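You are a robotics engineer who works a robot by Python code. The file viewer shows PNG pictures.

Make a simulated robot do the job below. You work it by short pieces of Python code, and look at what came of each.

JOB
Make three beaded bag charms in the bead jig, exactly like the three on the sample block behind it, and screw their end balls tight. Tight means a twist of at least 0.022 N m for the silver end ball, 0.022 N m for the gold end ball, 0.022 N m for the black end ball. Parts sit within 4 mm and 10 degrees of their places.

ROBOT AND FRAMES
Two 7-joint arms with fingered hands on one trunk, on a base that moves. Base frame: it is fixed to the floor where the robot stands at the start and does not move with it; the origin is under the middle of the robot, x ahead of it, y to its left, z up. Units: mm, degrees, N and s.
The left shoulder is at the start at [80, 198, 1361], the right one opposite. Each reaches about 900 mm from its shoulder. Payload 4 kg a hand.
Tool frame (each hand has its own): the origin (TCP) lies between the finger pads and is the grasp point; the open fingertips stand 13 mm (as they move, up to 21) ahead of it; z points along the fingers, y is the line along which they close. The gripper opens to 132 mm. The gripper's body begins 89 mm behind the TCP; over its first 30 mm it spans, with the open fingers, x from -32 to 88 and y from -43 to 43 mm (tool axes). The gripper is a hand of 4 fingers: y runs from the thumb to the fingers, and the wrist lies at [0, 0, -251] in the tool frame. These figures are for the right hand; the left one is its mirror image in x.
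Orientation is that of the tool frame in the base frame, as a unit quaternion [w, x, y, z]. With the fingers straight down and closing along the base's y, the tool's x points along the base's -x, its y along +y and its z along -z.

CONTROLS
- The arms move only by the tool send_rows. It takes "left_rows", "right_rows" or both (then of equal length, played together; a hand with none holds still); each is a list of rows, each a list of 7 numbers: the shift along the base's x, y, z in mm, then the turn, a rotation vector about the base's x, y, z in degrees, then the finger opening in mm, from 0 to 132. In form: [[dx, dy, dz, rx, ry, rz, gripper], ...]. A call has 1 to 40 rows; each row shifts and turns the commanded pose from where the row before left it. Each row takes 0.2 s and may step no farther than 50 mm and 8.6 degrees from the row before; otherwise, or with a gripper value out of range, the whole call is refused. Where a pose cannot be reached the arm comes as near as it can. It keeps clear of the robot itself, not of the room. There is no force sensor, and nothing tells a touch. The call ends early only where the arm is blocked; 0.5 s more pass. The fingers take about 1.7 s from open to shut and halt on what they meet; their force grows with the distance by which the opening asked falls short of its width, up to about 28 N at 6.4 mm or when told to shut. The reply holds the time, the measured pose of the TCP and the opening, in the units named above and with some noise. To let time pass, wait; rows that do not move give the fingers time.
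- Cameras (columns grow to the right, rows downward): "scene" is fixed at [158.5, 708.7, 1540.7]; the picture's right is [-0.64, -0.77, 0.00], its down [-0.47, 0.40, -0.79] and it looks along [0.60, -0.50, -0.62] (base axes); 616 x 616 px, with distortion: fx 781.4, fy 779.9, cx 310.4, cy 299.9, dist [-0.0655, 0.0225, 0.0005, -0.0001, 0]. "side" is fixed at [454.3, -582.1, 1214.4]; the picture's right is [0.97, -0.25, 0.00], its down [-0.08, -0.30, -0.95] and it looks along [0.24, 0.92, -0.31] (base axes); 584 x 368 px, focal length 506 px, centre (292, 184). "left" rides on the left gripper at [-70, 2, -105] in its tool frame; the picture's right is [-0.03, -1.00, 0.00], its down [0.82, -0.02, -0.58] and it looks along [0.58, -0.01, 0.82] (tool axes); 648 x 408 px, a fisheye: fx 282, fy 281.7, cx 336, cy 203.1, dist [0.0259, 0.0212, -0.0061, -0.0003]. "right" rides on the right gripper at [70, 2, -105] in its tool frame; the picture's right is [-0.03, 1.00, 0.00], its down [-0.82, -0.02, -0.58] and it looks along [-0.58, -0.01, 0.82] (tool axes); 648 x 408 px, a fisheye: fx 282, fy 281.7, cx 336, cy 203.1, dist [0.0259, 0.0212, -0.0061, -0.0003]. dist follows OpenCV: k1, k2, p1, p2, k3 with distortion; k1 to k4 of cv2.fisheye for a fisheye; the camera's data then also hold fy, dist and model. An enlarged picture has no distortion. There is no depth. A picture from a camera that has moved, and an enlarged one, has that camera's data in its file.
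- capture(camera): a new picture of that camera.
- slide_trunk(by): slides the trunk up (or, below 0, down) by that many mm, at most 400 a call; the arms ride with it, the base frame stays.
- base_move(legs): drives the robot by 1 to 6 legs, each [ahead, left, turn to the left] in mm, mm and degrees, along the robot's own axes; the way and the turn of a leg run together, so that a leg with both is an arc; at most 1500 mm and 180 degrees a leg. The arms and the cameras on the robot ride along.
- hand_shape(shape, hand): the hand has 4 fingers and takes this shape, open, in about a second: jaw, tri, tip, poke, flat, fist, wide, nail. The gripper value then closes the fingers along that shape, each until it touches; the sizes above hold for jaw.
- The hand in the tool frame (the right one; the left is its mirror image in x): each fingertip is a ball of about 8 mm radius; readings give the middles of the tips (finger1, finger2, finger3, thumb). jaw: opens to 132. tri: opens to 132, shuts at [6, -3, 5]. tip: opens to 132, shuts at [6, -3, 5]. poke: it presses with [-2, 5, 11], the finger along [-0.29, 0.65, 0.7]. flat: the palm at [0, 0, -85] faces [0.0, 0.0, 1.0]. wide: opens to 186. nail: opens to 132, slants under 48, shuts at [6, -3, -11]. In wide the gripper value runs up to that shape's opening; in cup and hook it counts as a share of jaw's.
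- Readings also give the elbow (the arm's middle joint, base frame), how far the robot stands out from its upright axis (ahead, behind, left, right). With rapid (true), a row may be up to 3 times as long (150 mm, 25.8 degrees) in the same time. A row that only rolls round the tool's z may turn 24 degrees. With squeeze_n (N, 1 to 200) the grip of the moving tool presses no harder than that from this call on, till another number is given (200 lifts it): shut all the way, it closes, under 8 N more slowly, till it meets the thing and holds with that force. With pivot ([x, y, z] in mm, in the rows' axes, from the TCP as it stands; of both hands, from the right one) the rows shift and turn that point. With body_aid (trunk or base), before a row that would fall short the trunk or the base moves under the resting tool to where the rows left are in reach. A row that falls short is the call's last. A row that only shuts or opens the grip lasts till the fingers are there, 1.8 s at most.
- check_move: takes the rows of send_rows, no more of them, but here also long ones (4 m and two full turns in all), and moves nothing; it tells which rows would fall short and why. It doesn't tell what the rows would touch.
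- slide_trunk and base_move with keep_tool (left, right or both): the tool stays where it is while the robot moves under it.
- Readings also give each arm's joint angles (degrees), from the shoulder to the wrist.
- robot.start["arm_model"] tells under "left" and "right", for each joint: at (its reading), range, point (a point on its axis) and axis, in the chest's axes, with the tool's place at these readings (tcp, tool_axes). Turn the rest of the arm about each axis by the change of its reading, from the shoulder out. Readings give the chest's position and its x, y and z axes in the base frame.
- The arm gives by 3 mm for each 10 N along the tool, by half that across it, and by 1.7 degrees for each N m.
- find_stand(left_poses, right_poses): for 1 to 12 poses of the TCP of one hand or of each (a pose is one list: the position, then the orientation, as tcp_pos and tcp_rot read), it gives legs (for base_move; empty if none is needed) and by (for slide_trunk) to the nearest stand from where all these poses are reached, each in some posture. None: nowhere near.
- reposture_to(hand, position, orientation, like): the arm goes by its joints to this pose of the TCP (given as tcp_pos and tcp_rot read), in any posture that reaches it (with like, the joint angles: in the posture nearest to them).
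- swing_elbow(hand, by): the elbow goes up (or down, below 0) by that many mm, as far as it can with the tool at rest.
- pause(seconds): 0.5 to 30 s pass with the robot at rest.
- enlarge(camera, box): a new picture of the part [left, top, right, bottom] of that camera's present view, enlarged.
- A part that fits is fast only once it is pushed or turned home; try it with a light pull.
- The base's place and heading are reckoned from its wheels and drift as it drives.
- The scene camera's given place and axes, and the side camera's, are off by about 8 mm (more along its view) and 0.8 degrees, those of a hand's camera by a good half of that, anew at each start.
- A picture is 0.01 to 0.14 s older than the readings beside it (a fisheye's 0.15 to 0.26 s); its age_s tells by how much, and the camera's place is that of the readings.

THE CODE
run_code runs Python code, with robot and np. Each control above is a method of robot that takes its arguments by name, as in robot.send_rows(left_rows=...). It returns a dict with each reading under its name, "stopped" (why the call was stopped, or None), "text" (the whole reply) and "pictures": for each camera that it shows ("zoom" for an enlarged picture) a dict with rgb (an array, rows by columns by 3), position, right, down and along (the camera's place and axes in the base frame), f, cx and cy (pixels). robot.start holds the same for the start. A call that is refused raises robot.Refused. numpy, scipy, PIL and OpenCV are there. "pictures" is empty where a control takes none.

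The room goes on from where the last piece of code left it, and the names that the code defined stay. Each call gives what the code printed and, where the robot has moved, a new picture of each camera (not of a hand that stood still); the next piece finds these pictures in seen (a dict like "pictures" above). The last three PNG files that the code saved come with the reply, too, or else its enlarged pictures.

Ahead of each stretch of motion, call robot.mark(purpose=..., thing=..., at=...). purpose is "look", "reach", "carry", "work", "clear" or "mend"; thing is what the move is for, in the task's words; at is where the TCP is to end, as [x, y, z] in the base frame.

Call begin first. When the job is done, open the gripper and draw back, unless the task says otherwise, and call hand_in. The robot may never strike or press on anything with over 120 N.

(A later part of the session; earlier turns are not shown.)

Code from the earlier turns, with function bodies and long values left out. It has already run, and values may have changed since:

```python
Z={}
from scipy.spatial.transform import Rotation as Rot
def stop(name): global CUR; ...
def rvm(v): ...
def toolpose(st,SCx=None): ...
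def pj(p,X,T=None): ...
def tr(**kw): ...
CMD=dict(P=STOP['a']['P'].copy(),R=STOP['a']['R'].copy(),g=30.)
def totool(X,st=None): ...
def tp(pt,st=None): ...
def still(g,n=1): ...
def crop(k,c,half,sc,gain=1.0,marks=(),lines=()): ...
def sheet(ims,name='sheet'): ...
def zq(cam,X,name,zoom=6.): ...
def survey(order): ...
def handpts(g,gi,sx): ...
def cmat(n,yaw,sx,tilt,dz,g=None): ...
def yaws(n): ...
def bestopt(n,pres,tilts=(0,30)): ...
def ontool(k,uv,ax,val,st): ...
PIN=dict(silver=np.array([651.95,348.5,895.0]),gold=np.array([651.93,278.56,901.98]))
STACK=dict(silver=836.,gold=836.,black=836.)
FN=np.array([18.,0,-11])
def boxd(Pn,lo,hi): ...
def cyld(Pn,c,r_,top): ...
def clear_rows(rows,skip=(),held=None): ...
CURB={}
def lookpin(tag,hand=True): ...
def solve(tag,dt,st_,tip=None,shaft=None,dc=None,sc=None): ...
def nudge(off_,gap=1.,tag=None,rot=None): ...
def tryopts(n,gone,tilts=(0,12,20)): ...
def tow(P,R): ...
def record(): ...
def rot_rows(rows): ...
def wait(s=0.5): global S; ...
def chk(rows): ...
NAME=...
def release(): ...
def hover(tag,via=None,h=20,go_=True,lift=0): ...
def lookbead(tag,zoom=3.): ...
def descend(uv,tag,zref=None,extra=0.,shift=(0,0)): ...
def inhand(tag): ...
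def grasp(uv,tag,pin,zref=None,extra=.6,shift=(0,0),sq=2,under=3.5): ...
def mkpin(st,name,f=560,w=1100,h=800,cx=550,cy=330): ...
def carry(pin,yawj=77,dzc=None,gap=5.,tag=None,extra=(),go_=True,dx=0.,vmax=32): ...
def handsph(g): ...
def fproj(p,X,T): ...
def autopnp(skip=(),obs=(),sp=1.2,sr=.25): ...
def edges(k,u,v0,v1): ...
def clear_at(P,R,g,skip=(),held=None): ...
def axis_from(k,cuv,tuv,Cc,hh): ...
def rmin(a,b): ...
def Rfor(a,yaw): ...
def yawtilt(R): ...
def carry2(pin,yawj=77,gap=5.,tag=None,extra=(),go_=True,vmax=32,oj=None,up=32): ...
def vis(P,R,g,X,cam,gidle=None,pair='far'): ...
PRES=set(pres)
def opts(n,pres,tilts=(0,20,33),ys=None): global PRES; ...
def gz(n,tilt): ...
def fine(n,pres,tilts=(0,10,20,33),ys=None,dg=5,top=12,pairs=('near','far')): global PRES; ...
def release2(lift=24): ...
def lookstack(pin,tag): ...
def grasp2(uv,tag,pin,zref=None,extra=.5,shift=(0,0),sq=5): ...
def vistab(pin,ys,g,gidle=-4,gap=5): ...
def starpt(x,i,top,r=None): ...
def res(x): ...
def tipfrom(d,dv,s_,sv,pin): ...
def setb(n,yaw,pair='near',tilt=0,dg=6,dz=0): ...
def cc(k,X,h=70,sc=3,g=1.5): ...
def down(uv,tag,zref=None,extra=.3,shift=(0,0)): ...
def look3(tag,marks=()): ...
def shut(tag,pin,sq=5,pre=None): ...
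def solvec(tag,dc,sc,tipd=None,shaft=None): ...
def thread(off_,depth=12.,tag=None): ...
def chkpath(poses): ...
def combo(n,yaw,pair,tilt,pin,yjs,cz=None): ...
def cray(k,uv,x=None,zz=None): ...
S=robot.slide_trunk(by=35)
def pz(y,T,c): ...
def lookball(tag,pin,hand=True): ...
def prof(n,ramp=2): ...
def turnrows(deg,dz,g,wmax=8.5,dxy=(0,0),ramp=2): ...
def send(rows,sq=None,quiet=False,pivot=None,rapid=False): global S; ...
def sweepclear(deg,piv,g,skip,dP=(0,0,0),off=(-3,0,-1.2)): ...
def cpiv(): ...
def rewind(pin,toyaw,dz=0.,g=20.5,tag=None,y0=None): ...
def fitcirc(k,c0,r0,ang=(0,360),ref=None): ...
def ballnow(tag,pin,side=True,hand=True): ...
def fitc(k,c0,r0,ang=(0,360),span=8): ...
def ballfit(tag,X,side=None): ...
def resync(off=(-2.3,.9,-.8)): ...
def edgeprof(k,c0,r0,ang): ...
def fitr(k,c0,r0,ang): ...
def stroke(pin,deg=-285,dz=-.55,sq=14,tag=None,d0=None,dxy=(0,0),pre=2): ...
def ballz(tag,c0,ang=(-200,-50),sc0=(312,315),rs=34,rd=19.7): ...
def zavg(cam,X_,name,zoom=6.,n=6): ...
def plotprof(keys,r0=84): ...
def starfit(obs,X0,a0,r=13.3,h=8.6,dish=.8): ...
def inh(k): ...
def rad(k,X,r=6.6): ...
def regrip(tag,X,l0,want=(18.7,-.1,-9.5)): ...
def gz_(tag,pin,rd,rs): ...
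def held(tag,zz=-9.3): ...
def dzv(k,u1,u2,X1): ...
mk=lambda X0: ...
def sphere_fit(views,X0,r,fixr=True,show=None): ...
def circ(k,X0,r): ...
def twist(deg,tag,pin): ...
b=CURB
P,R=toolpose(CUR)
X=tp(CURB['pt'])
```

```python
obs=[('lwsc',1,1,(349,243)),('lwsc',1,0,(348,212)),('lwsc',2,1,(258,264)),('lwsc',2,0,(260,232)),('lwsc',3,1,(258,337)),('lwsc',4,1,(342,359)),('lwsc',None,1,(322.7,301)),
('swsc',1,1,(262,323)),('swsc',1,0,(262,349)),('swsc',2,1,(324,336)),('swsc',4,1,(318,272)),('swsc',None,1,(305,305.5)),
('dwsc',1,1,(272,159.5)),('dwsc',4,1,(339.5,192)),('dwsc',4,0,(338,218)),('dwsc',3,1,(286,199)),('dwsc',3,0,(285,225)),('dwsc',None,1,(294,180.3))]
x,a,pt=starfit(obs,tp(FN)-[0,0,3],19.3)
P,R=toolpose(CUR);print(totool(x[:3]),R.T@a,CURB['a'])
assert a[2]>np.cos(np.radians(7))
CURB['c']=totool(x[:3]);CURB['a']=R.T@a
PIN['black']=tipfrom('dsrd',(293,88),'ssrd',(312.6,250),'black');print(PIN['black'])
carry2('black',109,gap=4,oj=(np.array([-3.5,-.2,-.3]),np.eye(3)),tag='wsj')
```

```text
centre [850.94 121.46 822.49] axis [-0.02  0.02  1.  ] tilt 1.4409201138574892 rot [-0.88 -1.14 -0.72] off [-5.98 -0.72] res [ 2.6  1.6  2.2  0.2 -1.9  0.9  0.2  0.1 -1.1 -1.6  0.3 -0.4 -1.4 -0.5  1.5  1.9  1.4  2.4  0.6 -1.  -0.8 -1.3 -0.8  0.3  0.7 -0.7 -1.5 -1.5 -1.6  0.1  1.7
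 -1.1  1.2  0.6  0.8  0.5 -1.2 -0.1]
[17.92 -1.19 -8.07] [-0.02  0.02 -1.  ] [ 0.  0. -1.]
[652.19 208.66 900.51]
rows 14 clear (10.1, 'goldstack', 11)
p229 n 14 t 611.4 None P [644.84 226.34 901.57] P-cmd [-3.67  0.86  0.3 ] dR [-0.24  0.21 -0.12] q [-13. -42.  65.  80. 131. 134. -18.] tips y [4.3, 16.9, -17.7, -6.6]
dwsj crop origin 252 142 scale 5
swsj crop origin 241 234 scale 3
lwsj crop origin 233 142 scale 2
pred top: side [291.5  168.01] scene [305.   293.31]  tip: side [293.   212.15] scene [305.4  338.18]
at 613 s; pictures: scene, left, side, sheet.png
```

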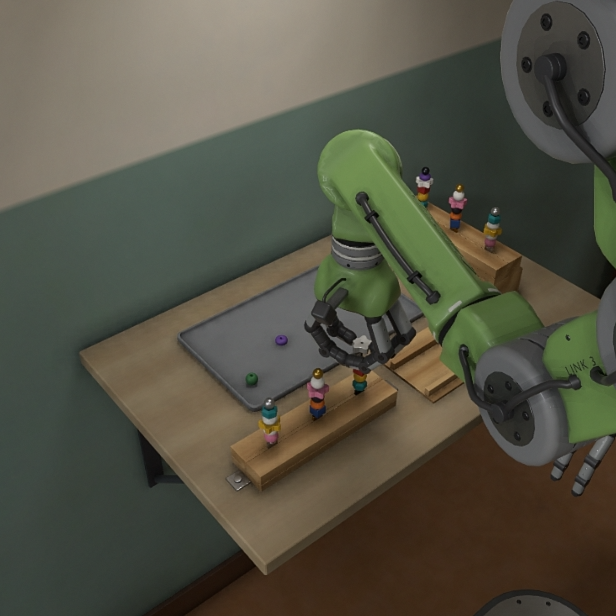

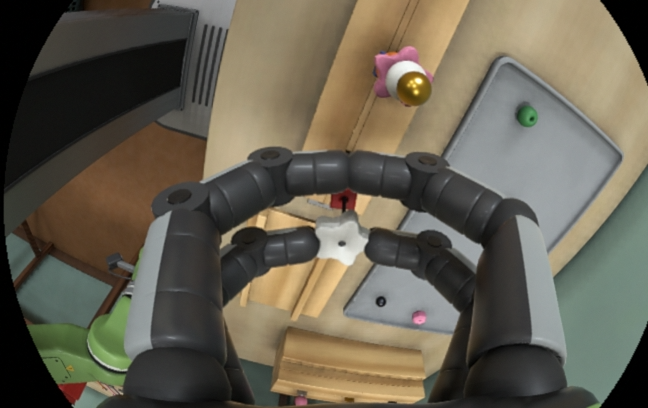

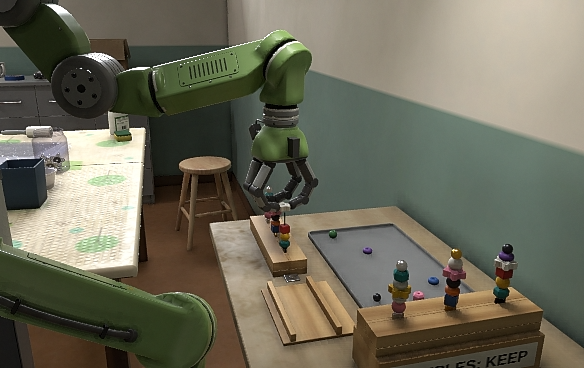

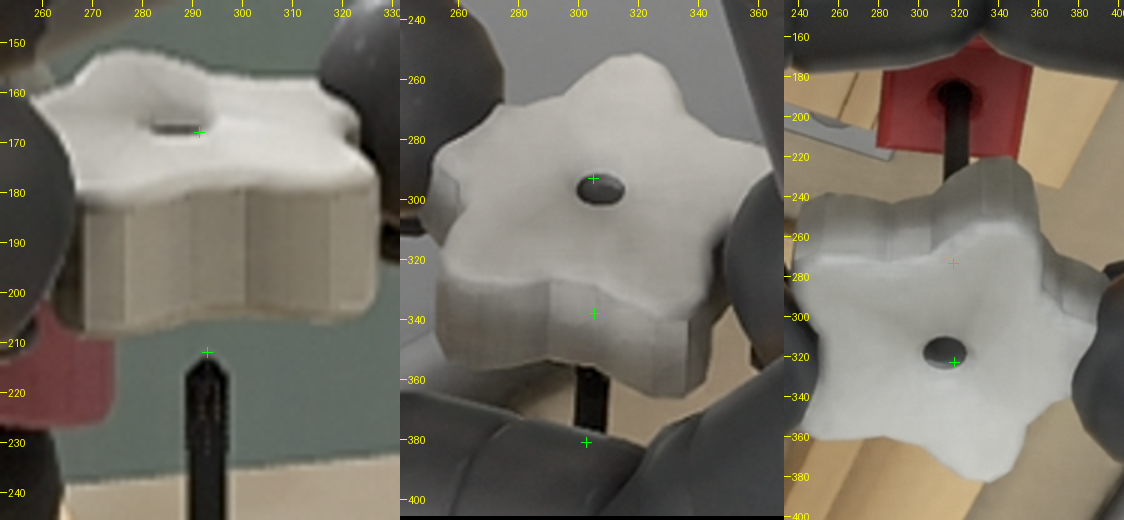

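```python
PIN['black']=tipfrom('dwsj',(293,214),'swsj',(304.3,367),'black');print(PIN['black'])
top_,e=tr(dwsj=(286.8,166.8),swsj=(307.3,296.7));o=top_+[0,0,.8]-[0,0,8.6]-PIN['black'];print(top_,e,o)
assert np.linalg.norm(o[:2])<3 and o[2]>3
dz=-(o[2]-2.)
send([[-o[0]*.65,-o[1]*.65,dz*.4,0,0,0,0],[-o[0]*.35,-o[1]*.35,dz*.6,0,0,0,0]]+still(0,2));lookpin('wsk')
```

```text
[652.13 208.41 900.51]
[650.76 210.28 913.83] [0.0, 0.0] [-1.37  1.87  5.52]
p230 n 4 t 615.9 None P [644.67 224.39 898.05] P-cmd [-5.21  0.78  0.3 ] dR [-0.18  0.15 -0.16] q [-14. -41.  64.  80. 131. 133. -17.] tips y [4.3, 16.9, -17.7, -6.6]
dwsk crop origin 253 146 scale 5
swsk crop origin 245 238 scale 3
lwsk crop origin 235 146 scale 2
pred top: side [292.43 179.08] scene [311.98 302.68]  tip: side [292.93 209.08] scene [306.51 337.82]
at 618 s; pictures: scene, left, side, sheet.png
```

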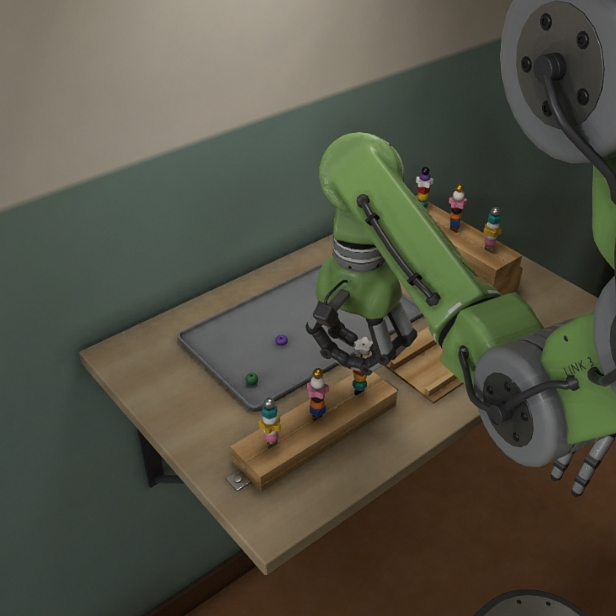

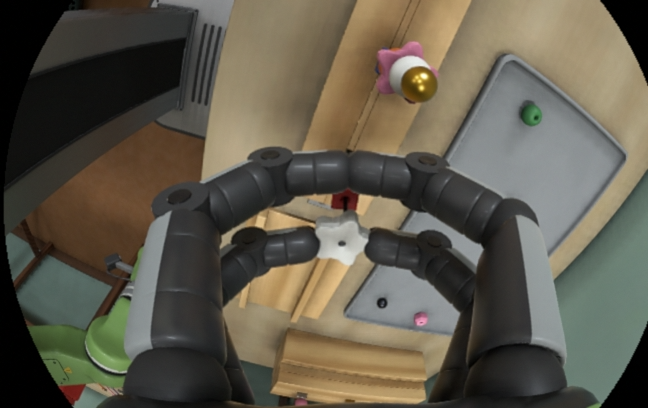

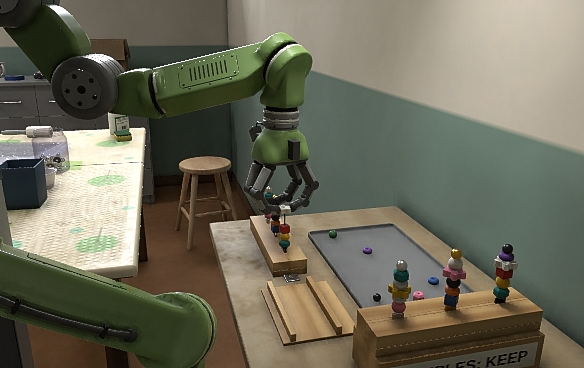

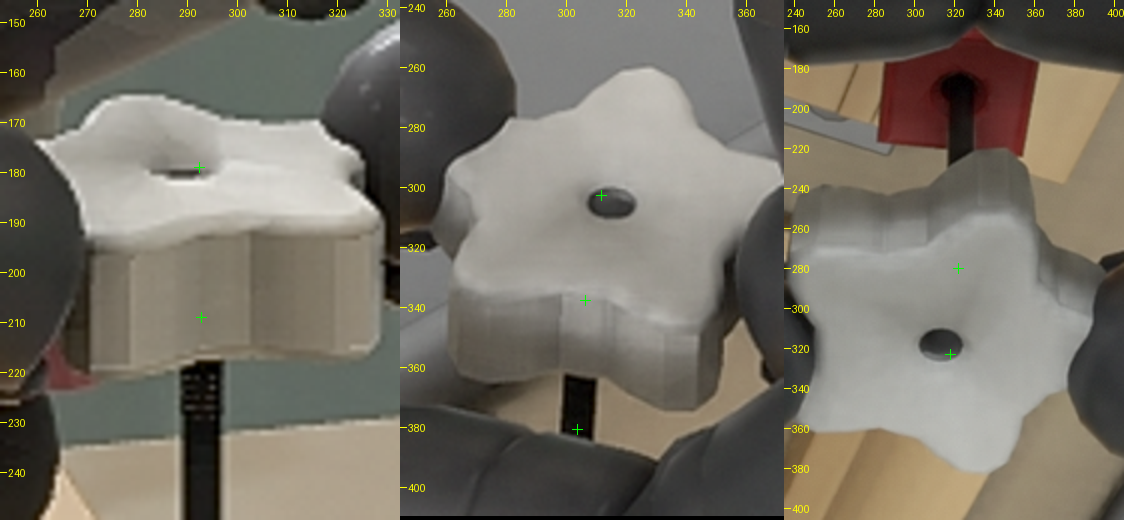

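```python
top_,e=tr(dwsk=(288.3,179.7),swsk=(315,305.3));o=top_+[0,0,.8]-[0,0,8.6]-PIN['black'];print(top_,e,o)
send([[-o[0],-o[1],-.3,0,0,0,0]]+still(0,2));lookpin('wsl')
```

```text
[650.72 207.86 909.99] [0.1, 0.1] [-1.41 -0.55  1.68]
p231 n 3 t 620.2 None P [646.76 224.91 896.94] P-cmd [-4.52  0.75 -0.51] dR [-0.17  0.16 -0.07] q [-14. -41.  64.  80. 131. 133. -17.] tips y [4.3, 16.9, -17.7, -6.6]
dwsl crop origin 256 147 scale 5
swsl crop origin 240 238 scale 3
lwsl crop origin 229 147 scale 2
pred top: side [299.12 181.45] scene [302.79 302.45]  tip: side [292.93 209.08] scene [306.51 337.82]
at 622 s; pictures: scene, side, sheet.png
```

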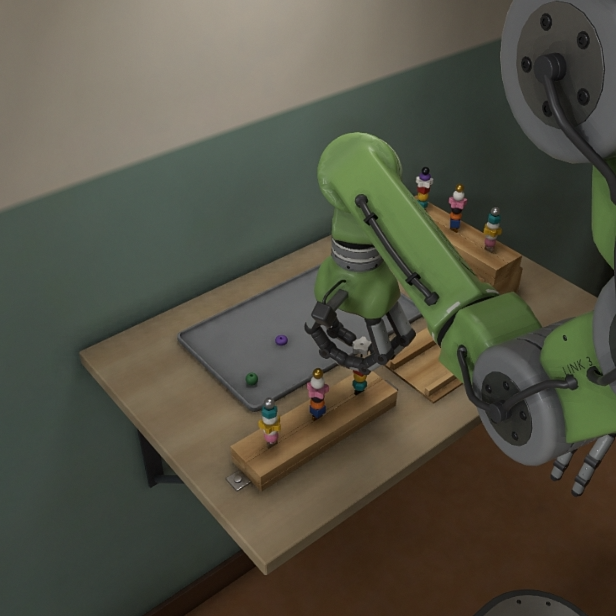

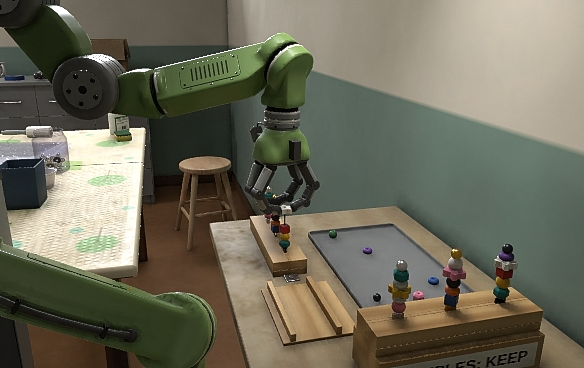

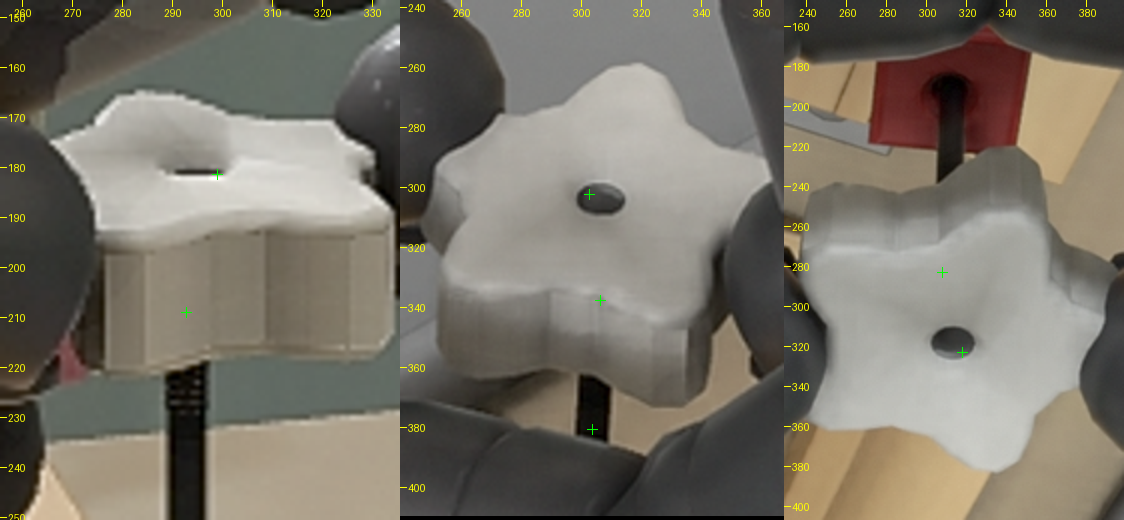

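```python
top_,e=tr(dwsl=(294.7,180.5),swsl=(306.3,304));o=top_+[0,0,.8]-[0,0,8.6]-PIN['black'];print(top_,e,o)
assert np.linalg.norm(o[:2])<1
thread(o*[.6,.6,1],11,'wst')
```

```text
[652.72 208.43 909.32] [0.1, 0.1] [0.59 0.02 1.01]
p232 n 9 t 625.7 None P [647.6  224.67 886.9 ] P-cmd [-3.32  0.52  1.46] dR [-0.21  0.24 -0.13] q [-14. -40.  62.  79. 133. 131. -16.] tips y [4.3, 16.9, -17.7, -6.6]
dwst crop origin 258 163 scale 5
swst crop origin 238 255 scale 3
lwst crop origin 226 167 scale 2
pred top: side [302.13 214.  ] scene [298.68 336.24]  tip: side [292.93 209.08] scene [306.51 337.82]
at 627 s; pictures: scene, left, side, sheet.png
```

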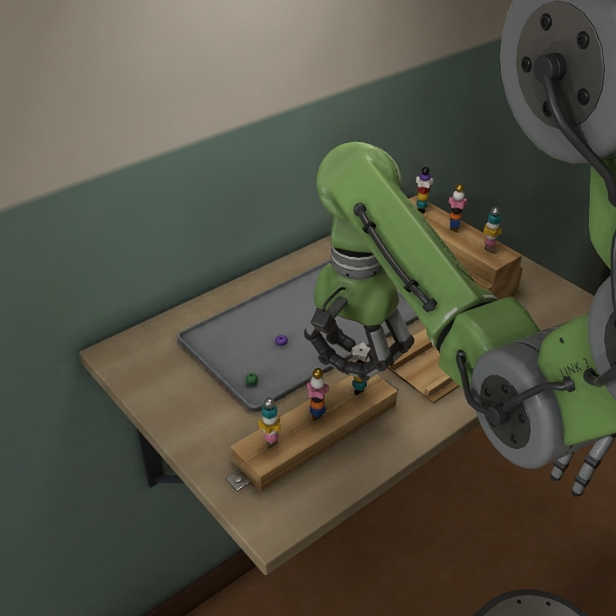

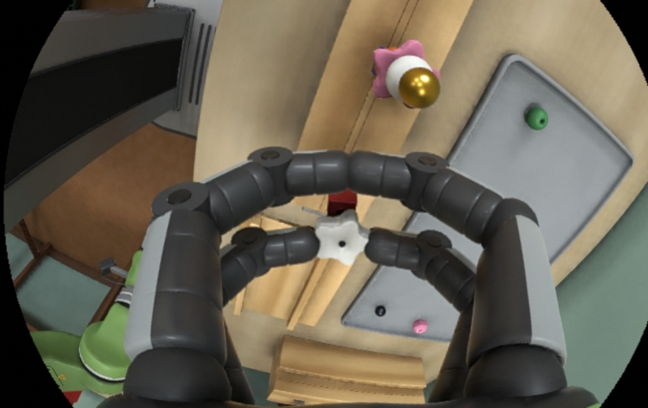

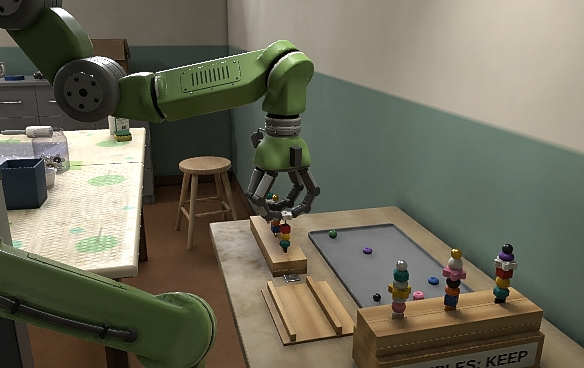

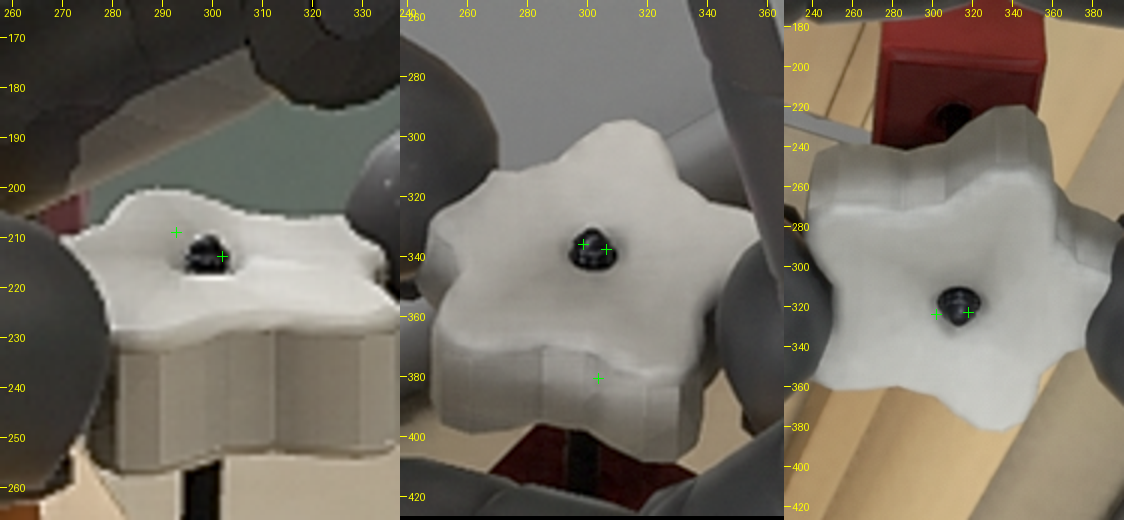

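```python
send([[-.6,0,-1.7,0,0,0,0]]*2,quiet=True)
robot.mark(purpose='clear',thing=NAME['wstar'],at=list(CMD['P']+[0,0,32]))
send(still(30,2),sq=200);STACK['black']=886.
sheet(lookstack('black','ws'))
print(fine('purple',PRES,tilts=(0,),dg=6,pairs=('far',),ys=[90,100,110,120]))
print(fine('black',PRES-{'purple'},tilts=(0,5,10),dg=6,top=24))
```

```text
p234 n 2 t 631.8 None P [646.8  223.94 882.01] P-cmd [-2.92 -0.21 -0.03] dR [-0.29  0.17 -0.14] q [-14. -39.  61.  80. 133. 130. -15.] tips y [22.5, 22.7, -22.6, -23.1]
dsws crop origin 233 60 scale 2
ssws crop origin 239 182 scale 2
['90/0f:27.7green(m20)', '100/0f:26.4rim(m20)', '110/0f:23.0rim(m20)', '120/0f:20.4rim(m20)']
['160/-10n:5.3rim(m16)', '-20/10f:5.3rim(m16)', '-25/10f:4.5rim(m15)', '155/-10n:4.5rim(m15)', '165/-10n:4.4rim(m17)', '-15/10f:4.4rim(m17)', '-10/5f:4.0rim(m18)', '170/-5n:4.0rim(m18)', '170/-10n:3.8rim(m18)', '-10/10f:3.8rim(m18)', '175/-5n:3.8rim(m19)', '-5/5f:3.8rim(m19)', '0/5f:3.7rim(m19)', '180/-5n:3.7rim(m19)', '10/0f:3.6rim(m17)', '190/0n:3.6rim(m17)', '25/10f:3.6rim(m25)', '205/-10n:3.6rim(m25)', '185/0n:3.5rim(m17)', '5/0f:3.5rim(m17)', '175/-10n:3.5rim(m19)', '-5/10f:3.5rim(m19)', '15/5f:3.5rim(m21)', '195/-5n:3.5rim(m21)']
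at 632 s; pictures: scene, left, side, sheet.png
```

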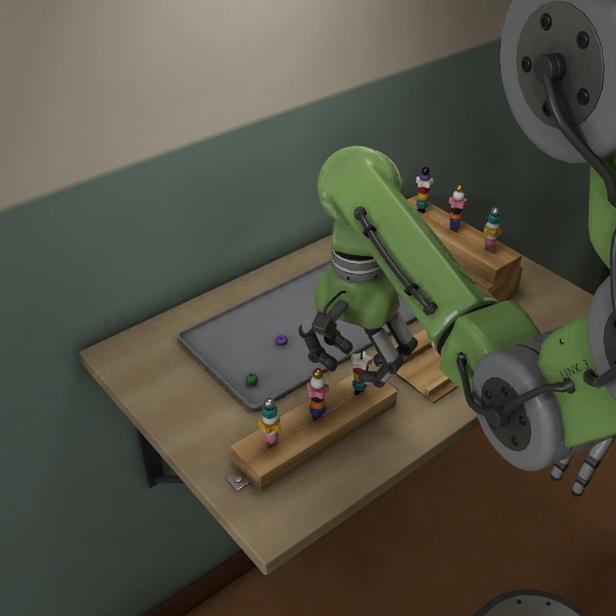

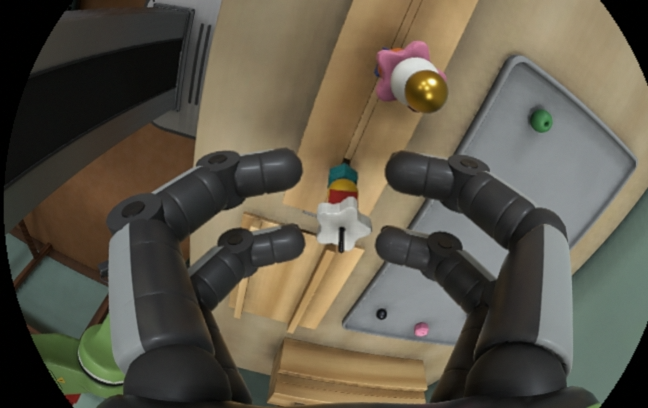

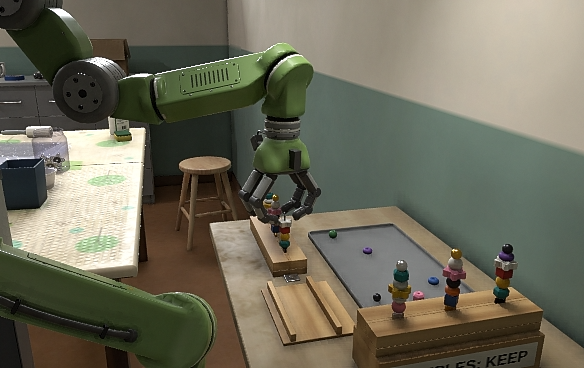

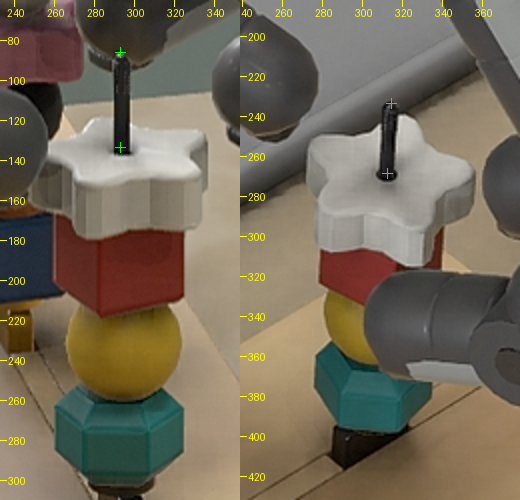

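```python
OFFP=np.array([-3.,.2,.2]);OO=(OFFP,np.eye(3))
PIN['black']=tipfrom('dsws',(293.5,90),'ssws',(314,238),'black');print(PIN['black'])
setb('purple',109,'far',0,dg=6)
rows=hover('pu',h=15,lift=38,go_=False);print(np.round(rows[:4],1))
hover('pu',h=15,lift=38)
autopnp(skip=('purple',));print(tp(FN),CURB['X'])
```

```text
[652.26 208.35 900.51]
rows 12 clear (5.7, 'blackstack', 0)
[[ 0.   0.   7.1 -0.  -0.  -0.  30. ]
 [ 0.8  0.  19.1  0.   0.   0.  30. ]
 [17.3  0.5  9.4  0.  -0.3 -0.  28.7]
 [34.2  1.  -2.6  0.  -0.7 -0.  25.9]]
rows 12 clear (5.7, 'blackstack', 0)
p235 n 12 t 634.4 None P [805.97 230.86 814.78] P-cmd [-2.76  2.3  -0.22] dR [-0.36  0.35 -0.49] q [ -8.   2.  38.  50. 145. 109.  -9.] tips y [18.9, 20.7, -19.7, -18.6]
lpu crop origin 198 216 scale 3
predicted top hole [322.82 311.02]
pnp [] corr [ 0.  0. -0. -0. -0. -0.] res [] P-cmd [-2.76  2.3  -0.22]
[811.75 213.86 825.86] [811.59 211.73 811.2 ]
at 634 s; pictures: scene, left, side, sheet.png
```

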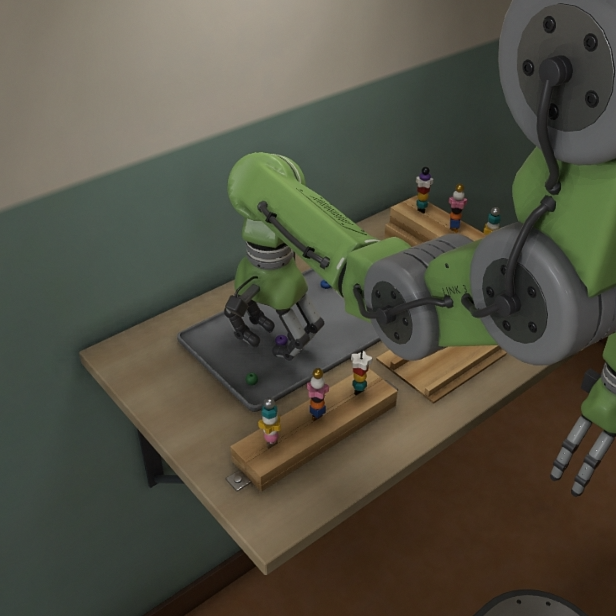

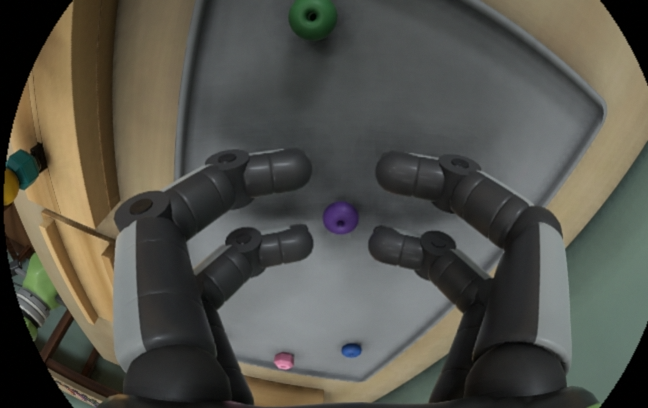

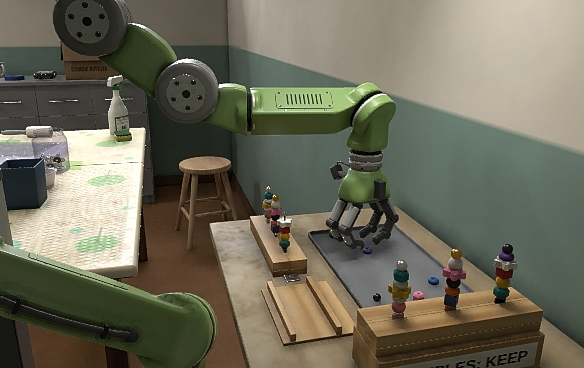

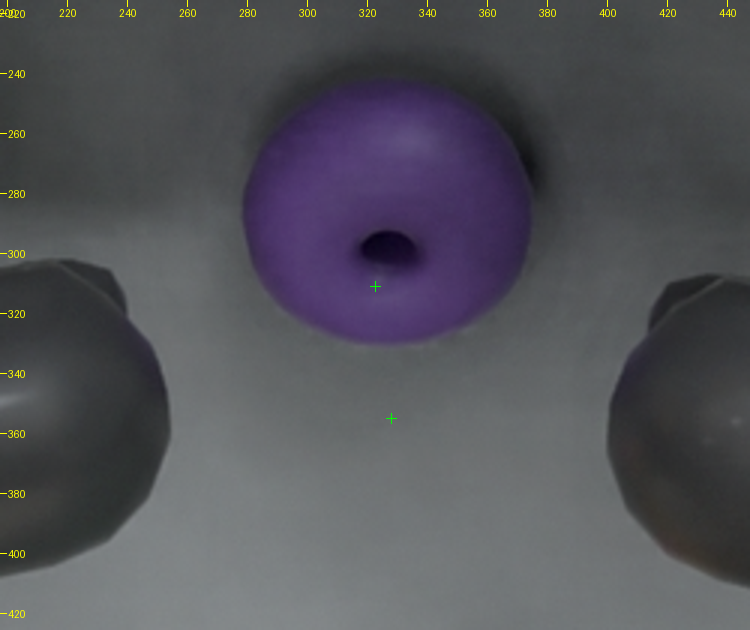

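```python
down((326.5,286),'pu',zref=807.85,extra=0.,shift=(-.33,.94))
```

```text
seen at [811.51 213.86 807.85] shift [-0.08  2.12]
move [ -0.57   0.94 -14.66]
p236 n 6 t 635.6 None P [805.28 230.76 800.8 ] P-cmd [-2.88  1.27  0.46] dR [-0.39  0.34 -0.57] q [ -8.   3.  36.  49. 147. 106.  -8.] tips y [18.9, 20.7, -19.7, -18.6]
pnp [] corr [ 0.  0. -0. -0. -0. -0.] res [] P-cmd [-2.88  1.27  0.46]
pinch at [811.03 213.76 811.89] want [811.59 211.73 811.2 ]
lpua crop origin 211 204 scale 2
spua crop origin 217 214 scale 2
dpua crop origin 222 122 scale 3
at 636 s; pictures: scene, left, side, sheet.png
```

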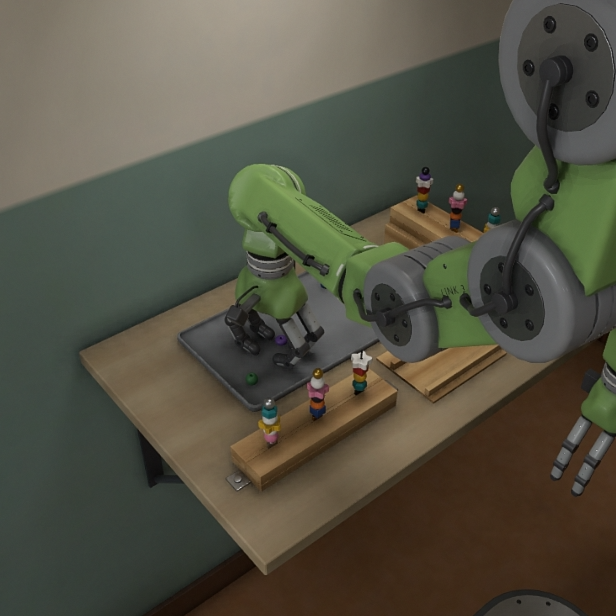

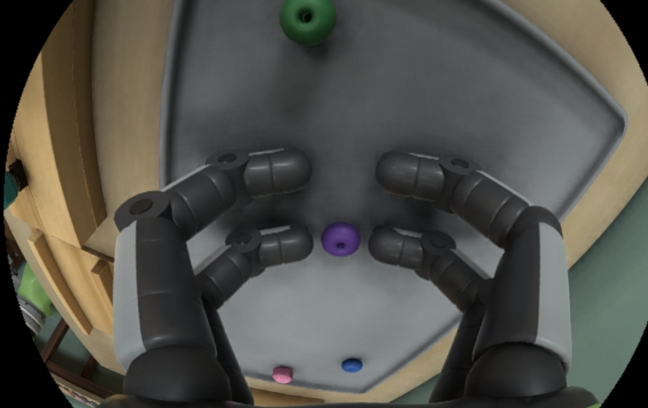

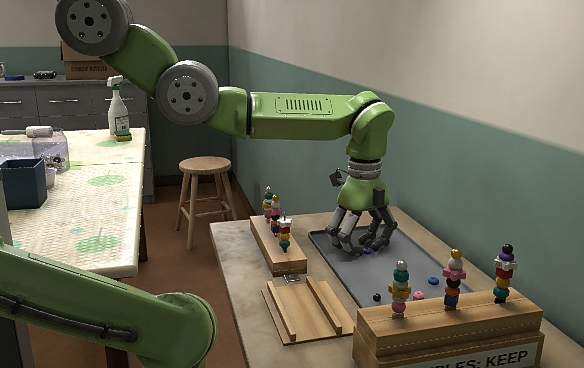

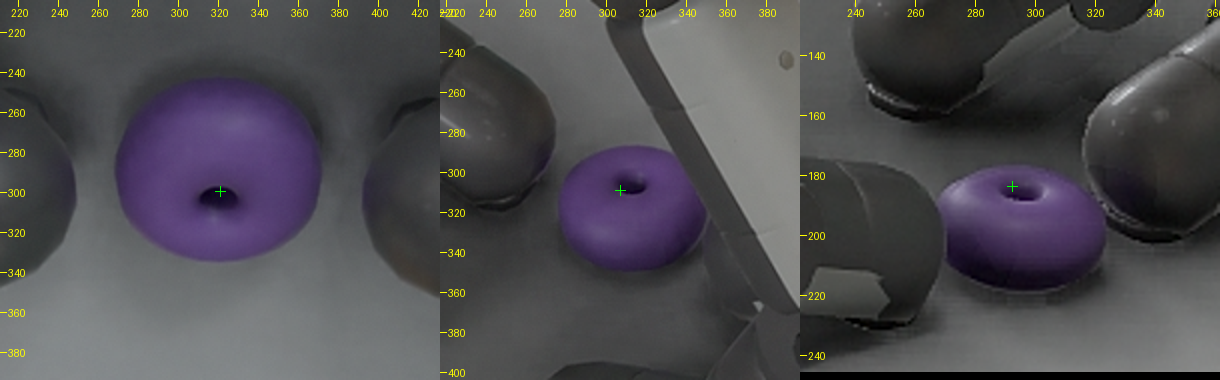

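```python
b=CURB;P,R=toolpose(CUR);b['a']=R.T@np.array([0,0,1.]);print(cray('lpua',(320,288.7),zz=-7))
send([[0.1,-.2,-.7,0,0,0,b['g']]]+still(0,8),sq=14)
robot.mark(purpose='carry',thing=NAME['purple'],at=list(PIN['black']+[0,0,-8]))
send([[0,0,d,0,0,0,0] for d in(0,0,2,4,5,4,0,0)])
X=tp(CURB['pt']);zq('scene',X,'spuc',6);zq('side',X,'dpuc',6);zq('left',X,'lpuc',3)
sheet([crop('lpuc',pj(Z['lpuc'],X),(90,95),3,1.3),crop('spuc',pj(Z['spuc'],X),(70,70),4,1.3),crop('dpuc',pj(Z['dpuc'],X),(60,56),5,1.3)]);print(S['left_fingertips'])
```

```text
[19.27  0.09 -7.  ]
p237 n 9 t 637.9 None P [804.18 229.23 799.83] P-cmd [-4.08 -0.06  0.19] dR [-0.32  0.26 -0.53] q [ -8.   3.  35.  49. 147. 106.  -7.] tips y [4.4, 12.9, -14.6, -6.3]
p238 n 8 t 639.6 None P [805.37 230.02 814.43] P-cmd [-2.89  0.73 -0.22] dR [-0.33  0.3  -0.56] q [ -8.   2.  38.  50. 145. 109.  -9.] tips y [4.4, 12.9, -14.6, -6.3]
lpuc crop origin 231 204 scale 3
spuc crop origin 238 236 scale 4
dpuc crop origin 233 127 scale 5
[[-18.2, 4.4, -12.0], [18.5, 12.9, -12.1], [18.0, -14.6, -12.2], [-18.3, -6.3, -12.4]]
at 640 s; pictures: scene, left, side, sheet.png
```

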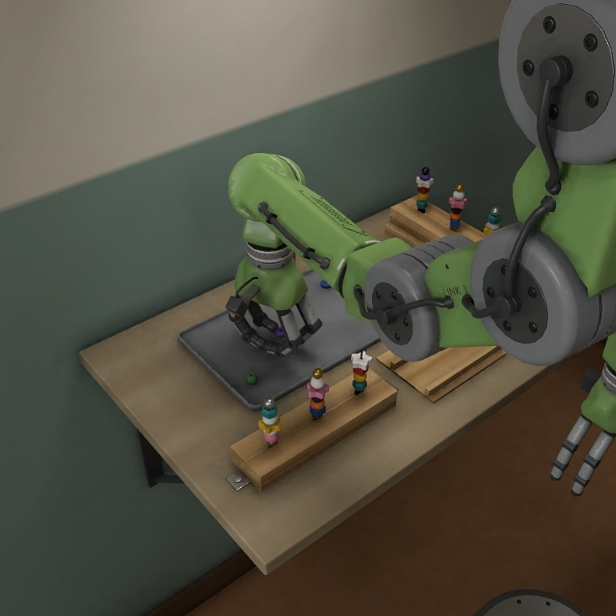

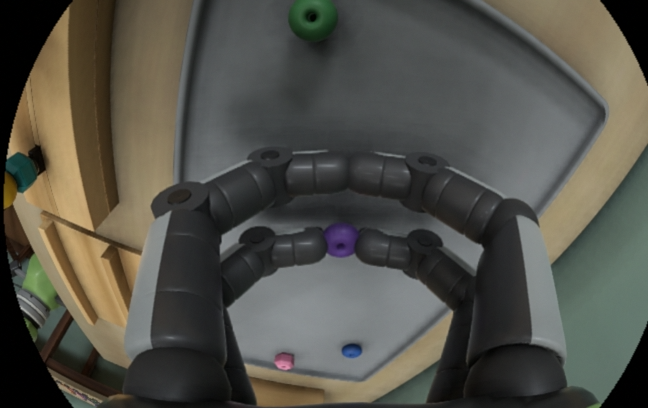

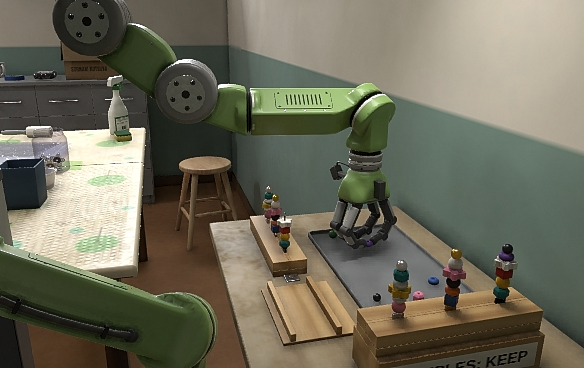

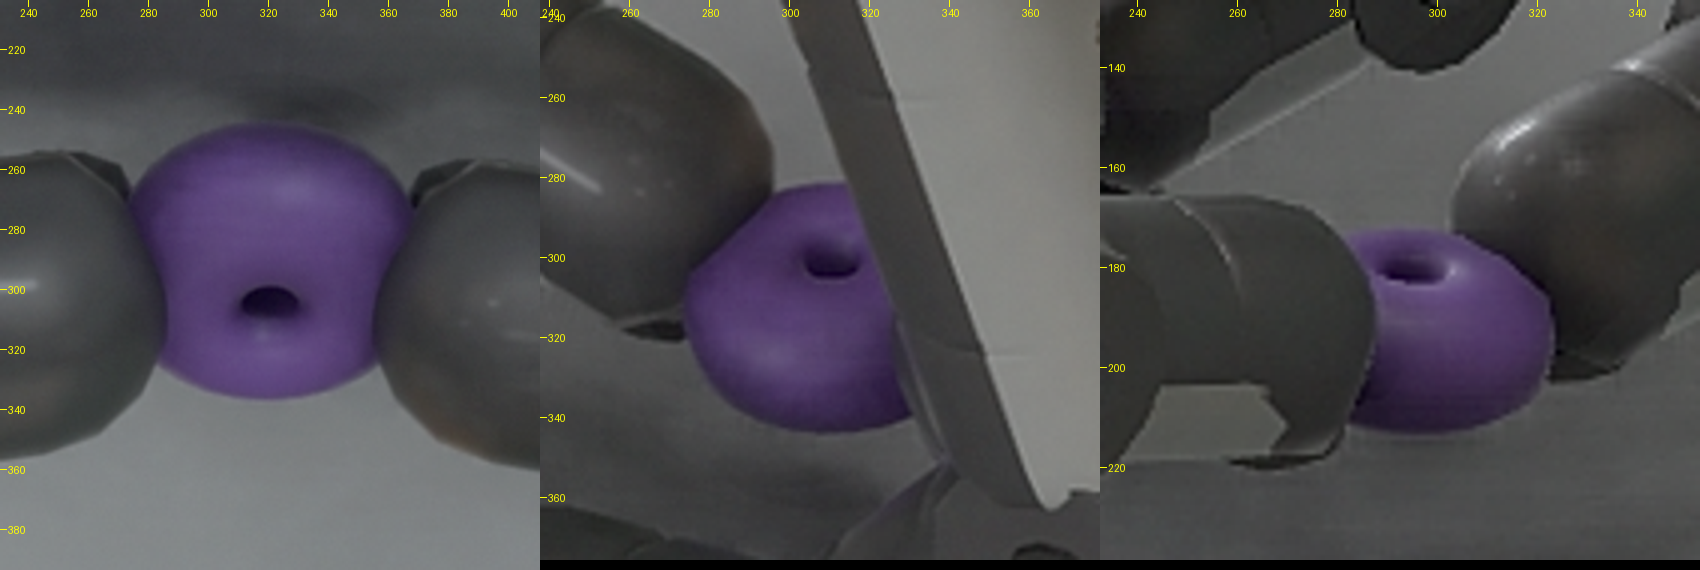

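```python
C,e=tr(dpuc=(295.3,192.7),lpuc=(320.7,290.5),spuc=(309,312.5));print(C,e,totool(C));CURB['c']=totool(C)
carry2('black',110,gap=4,oj=(np.array([-4.4,.9,.5]),np.eye(3)),tag='puj')
```

```text
[811.63 212.27 822.6 ] [0.1, 0.3, 0.2] [18.85 -0.27 -8.11]
rows 12 clear (10.4, 'goldstack', 9)
p239 n 12 t 642.1 None P [646.43 224.91 900.36] P-cmd [-3.49 -0.11 -0.11] dR [-0.46  0.05 -0.53] q [-13. -42.  64.  82. 133. 131. -16.] tips y [4.4, 12.1, -13.8, -6.3]
dpuj crop origin 255 141 scale 5
spuj crop origin 244 231 scale 3
lpuj crop origin 235 137 scale 2
pred top: side [296.82 168.42] scene [310.33 286.61]  tip: side [293.43 209.11] scene [306.28 337.35]
at 642 s; pictures: scene, left, side, sheet.png
```

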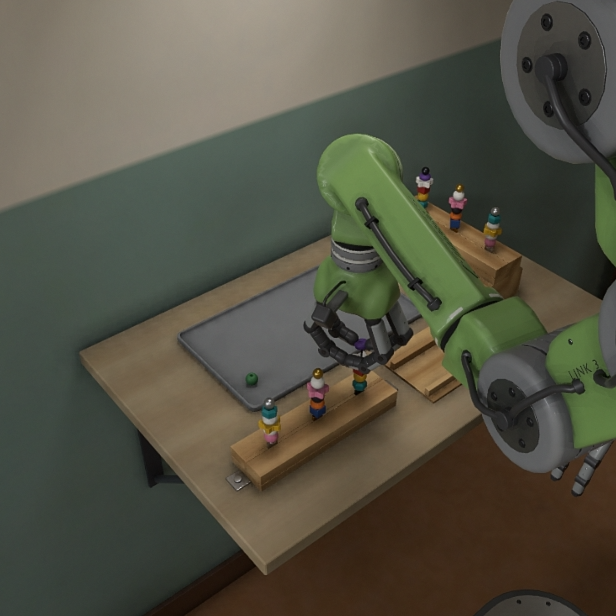

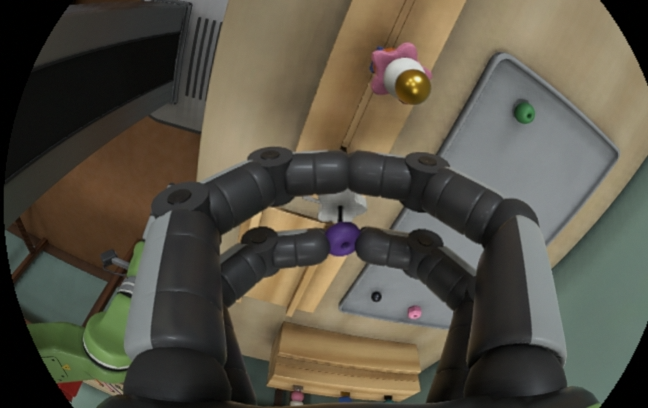

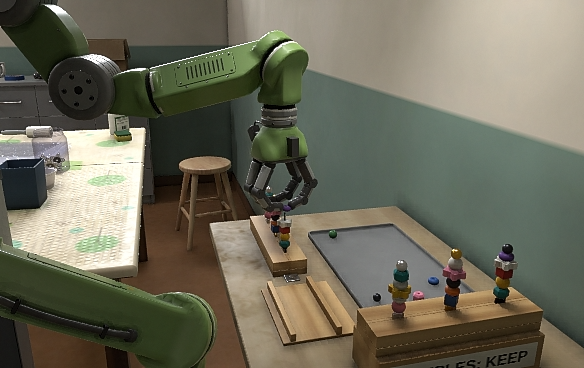

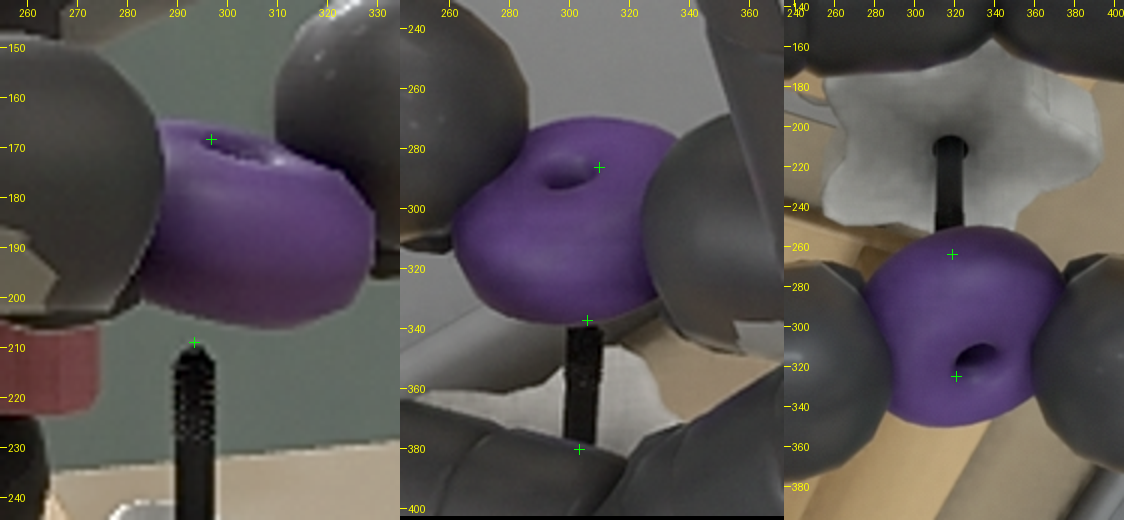

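```python
lookpin('puk')
T_,e=tr(dpuj=(303,170.5),spuj=(299,287.3));C,e2=tr(dpuj=(299.5,185.5),spuj=(303,304.5));ax=(T_-C)/np.linalg.norm(T_-C);print(T_,C,e,e2,np.linalg.norm(T_-C),ax,np.degrees(np.arccos(ax[2])))
P,R=toolpose(CUR);print(R.T@ax,totool(C))
print(cray('lpuj',(332,318),zz=totool(T_)[2]),cray('lpuj',(323,300),zz=totool(C)[2]))
```

```text
dpuk crop origin 255 141 scale 5
spuk crop origin 244 231 scale 3
lpuk crop origin 235 137 scale 2
pred top: side [296.82 168.42] scene [310.33 286.61]  tip: side [293.43 209.11] scene [306.28 337.35]
[655.17 208.4  912.18] [654.09 207.95 907.88] [0.1, 0.1] [0.1, 0.1] 4.454753871941891 [0.24 0.1  0.96] 15.218994180241578
[-0.   -0.25 -0.97] [18.62 -1.48 -7.32]
[ 18.47  -1.88 -11.63] [18.75 -0.57 -7.32]
at 642 s; pictures: sheet.png
```

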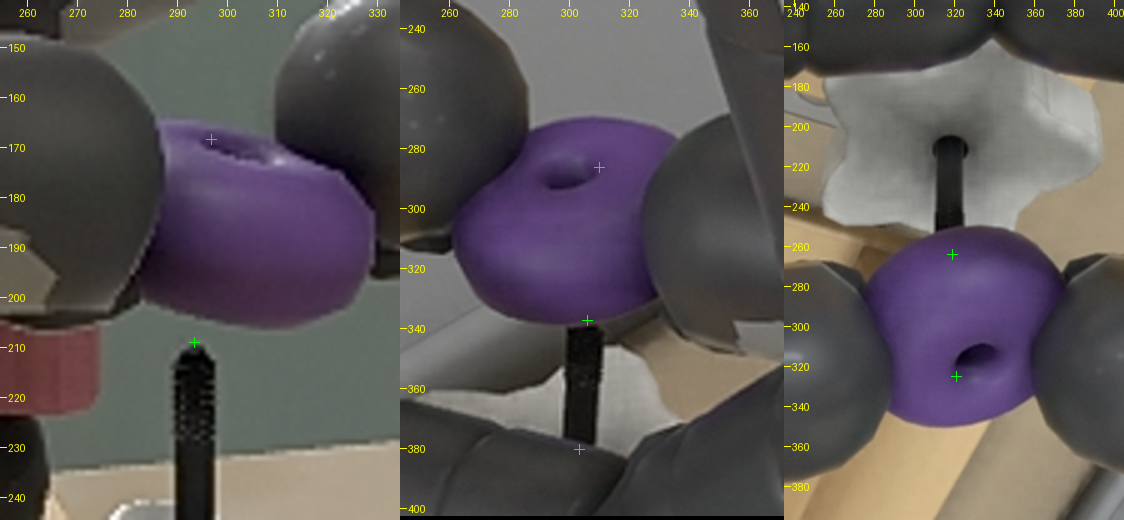

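```python
CURB['c']=totool(C)
rv_=np.degrees(Rot.from_matrix(rmin(ax,np.array([0,0,1.]))).as_rotvec())*.93
d=PIN['black']+[0,0,4.65+2.6]-C;print(rv_,d)
Rn=rvm(rv_)@R
for dz in(0,-10):print(clear_at(PIN['black']+[0,0,7+dz]-Rn@CURB['c'],Rn,12,skip=('blackpin',)),clear_at(PIN['black']+[0,0,7+dz]-Rn@CURB['c'],Rn,24,skip=('blackpin',)))
rows=[list(np.r_[d*f,rv_*f])+[0] for f in(.25,.45,.3)]+still(0,2)
send(rows,pivot=CMD['R']@CURB['c']);lookpin('pul')
```

```text
[  5.39 -13.09   0.  ] [-1.82  0.4  -0.12]
(np.float64(11.309360043326596), 'goldstack') (np.float64(10.230892106838557), 'goldstack')
(np.float64(8.63945088211803), 'goldstack') (np.float64(8.62825794157294), 'goldstack')
p240 n 5 t 643.8 None P [646.25 225.66 900.87] P-cmd [-3.54 -0.45  0.49] dR [-0.36  0.61 -0.45] q [-21. -47.  56.  96. 133. 116.   0.] tips y [4.4, 12.1, -13.8, -6.3]
dpul crop origin 254 142 scale 5
spul crop origin 244 233 scale 3
lpul crop origin 222 142 scale 2
pred top: side [293.84 169.21] scene [310.19 291.33]  tip: side [293.43 209.11] scene [306.28 337.35]
at 644 s; pictures: scene, left, side, sheet.png
```

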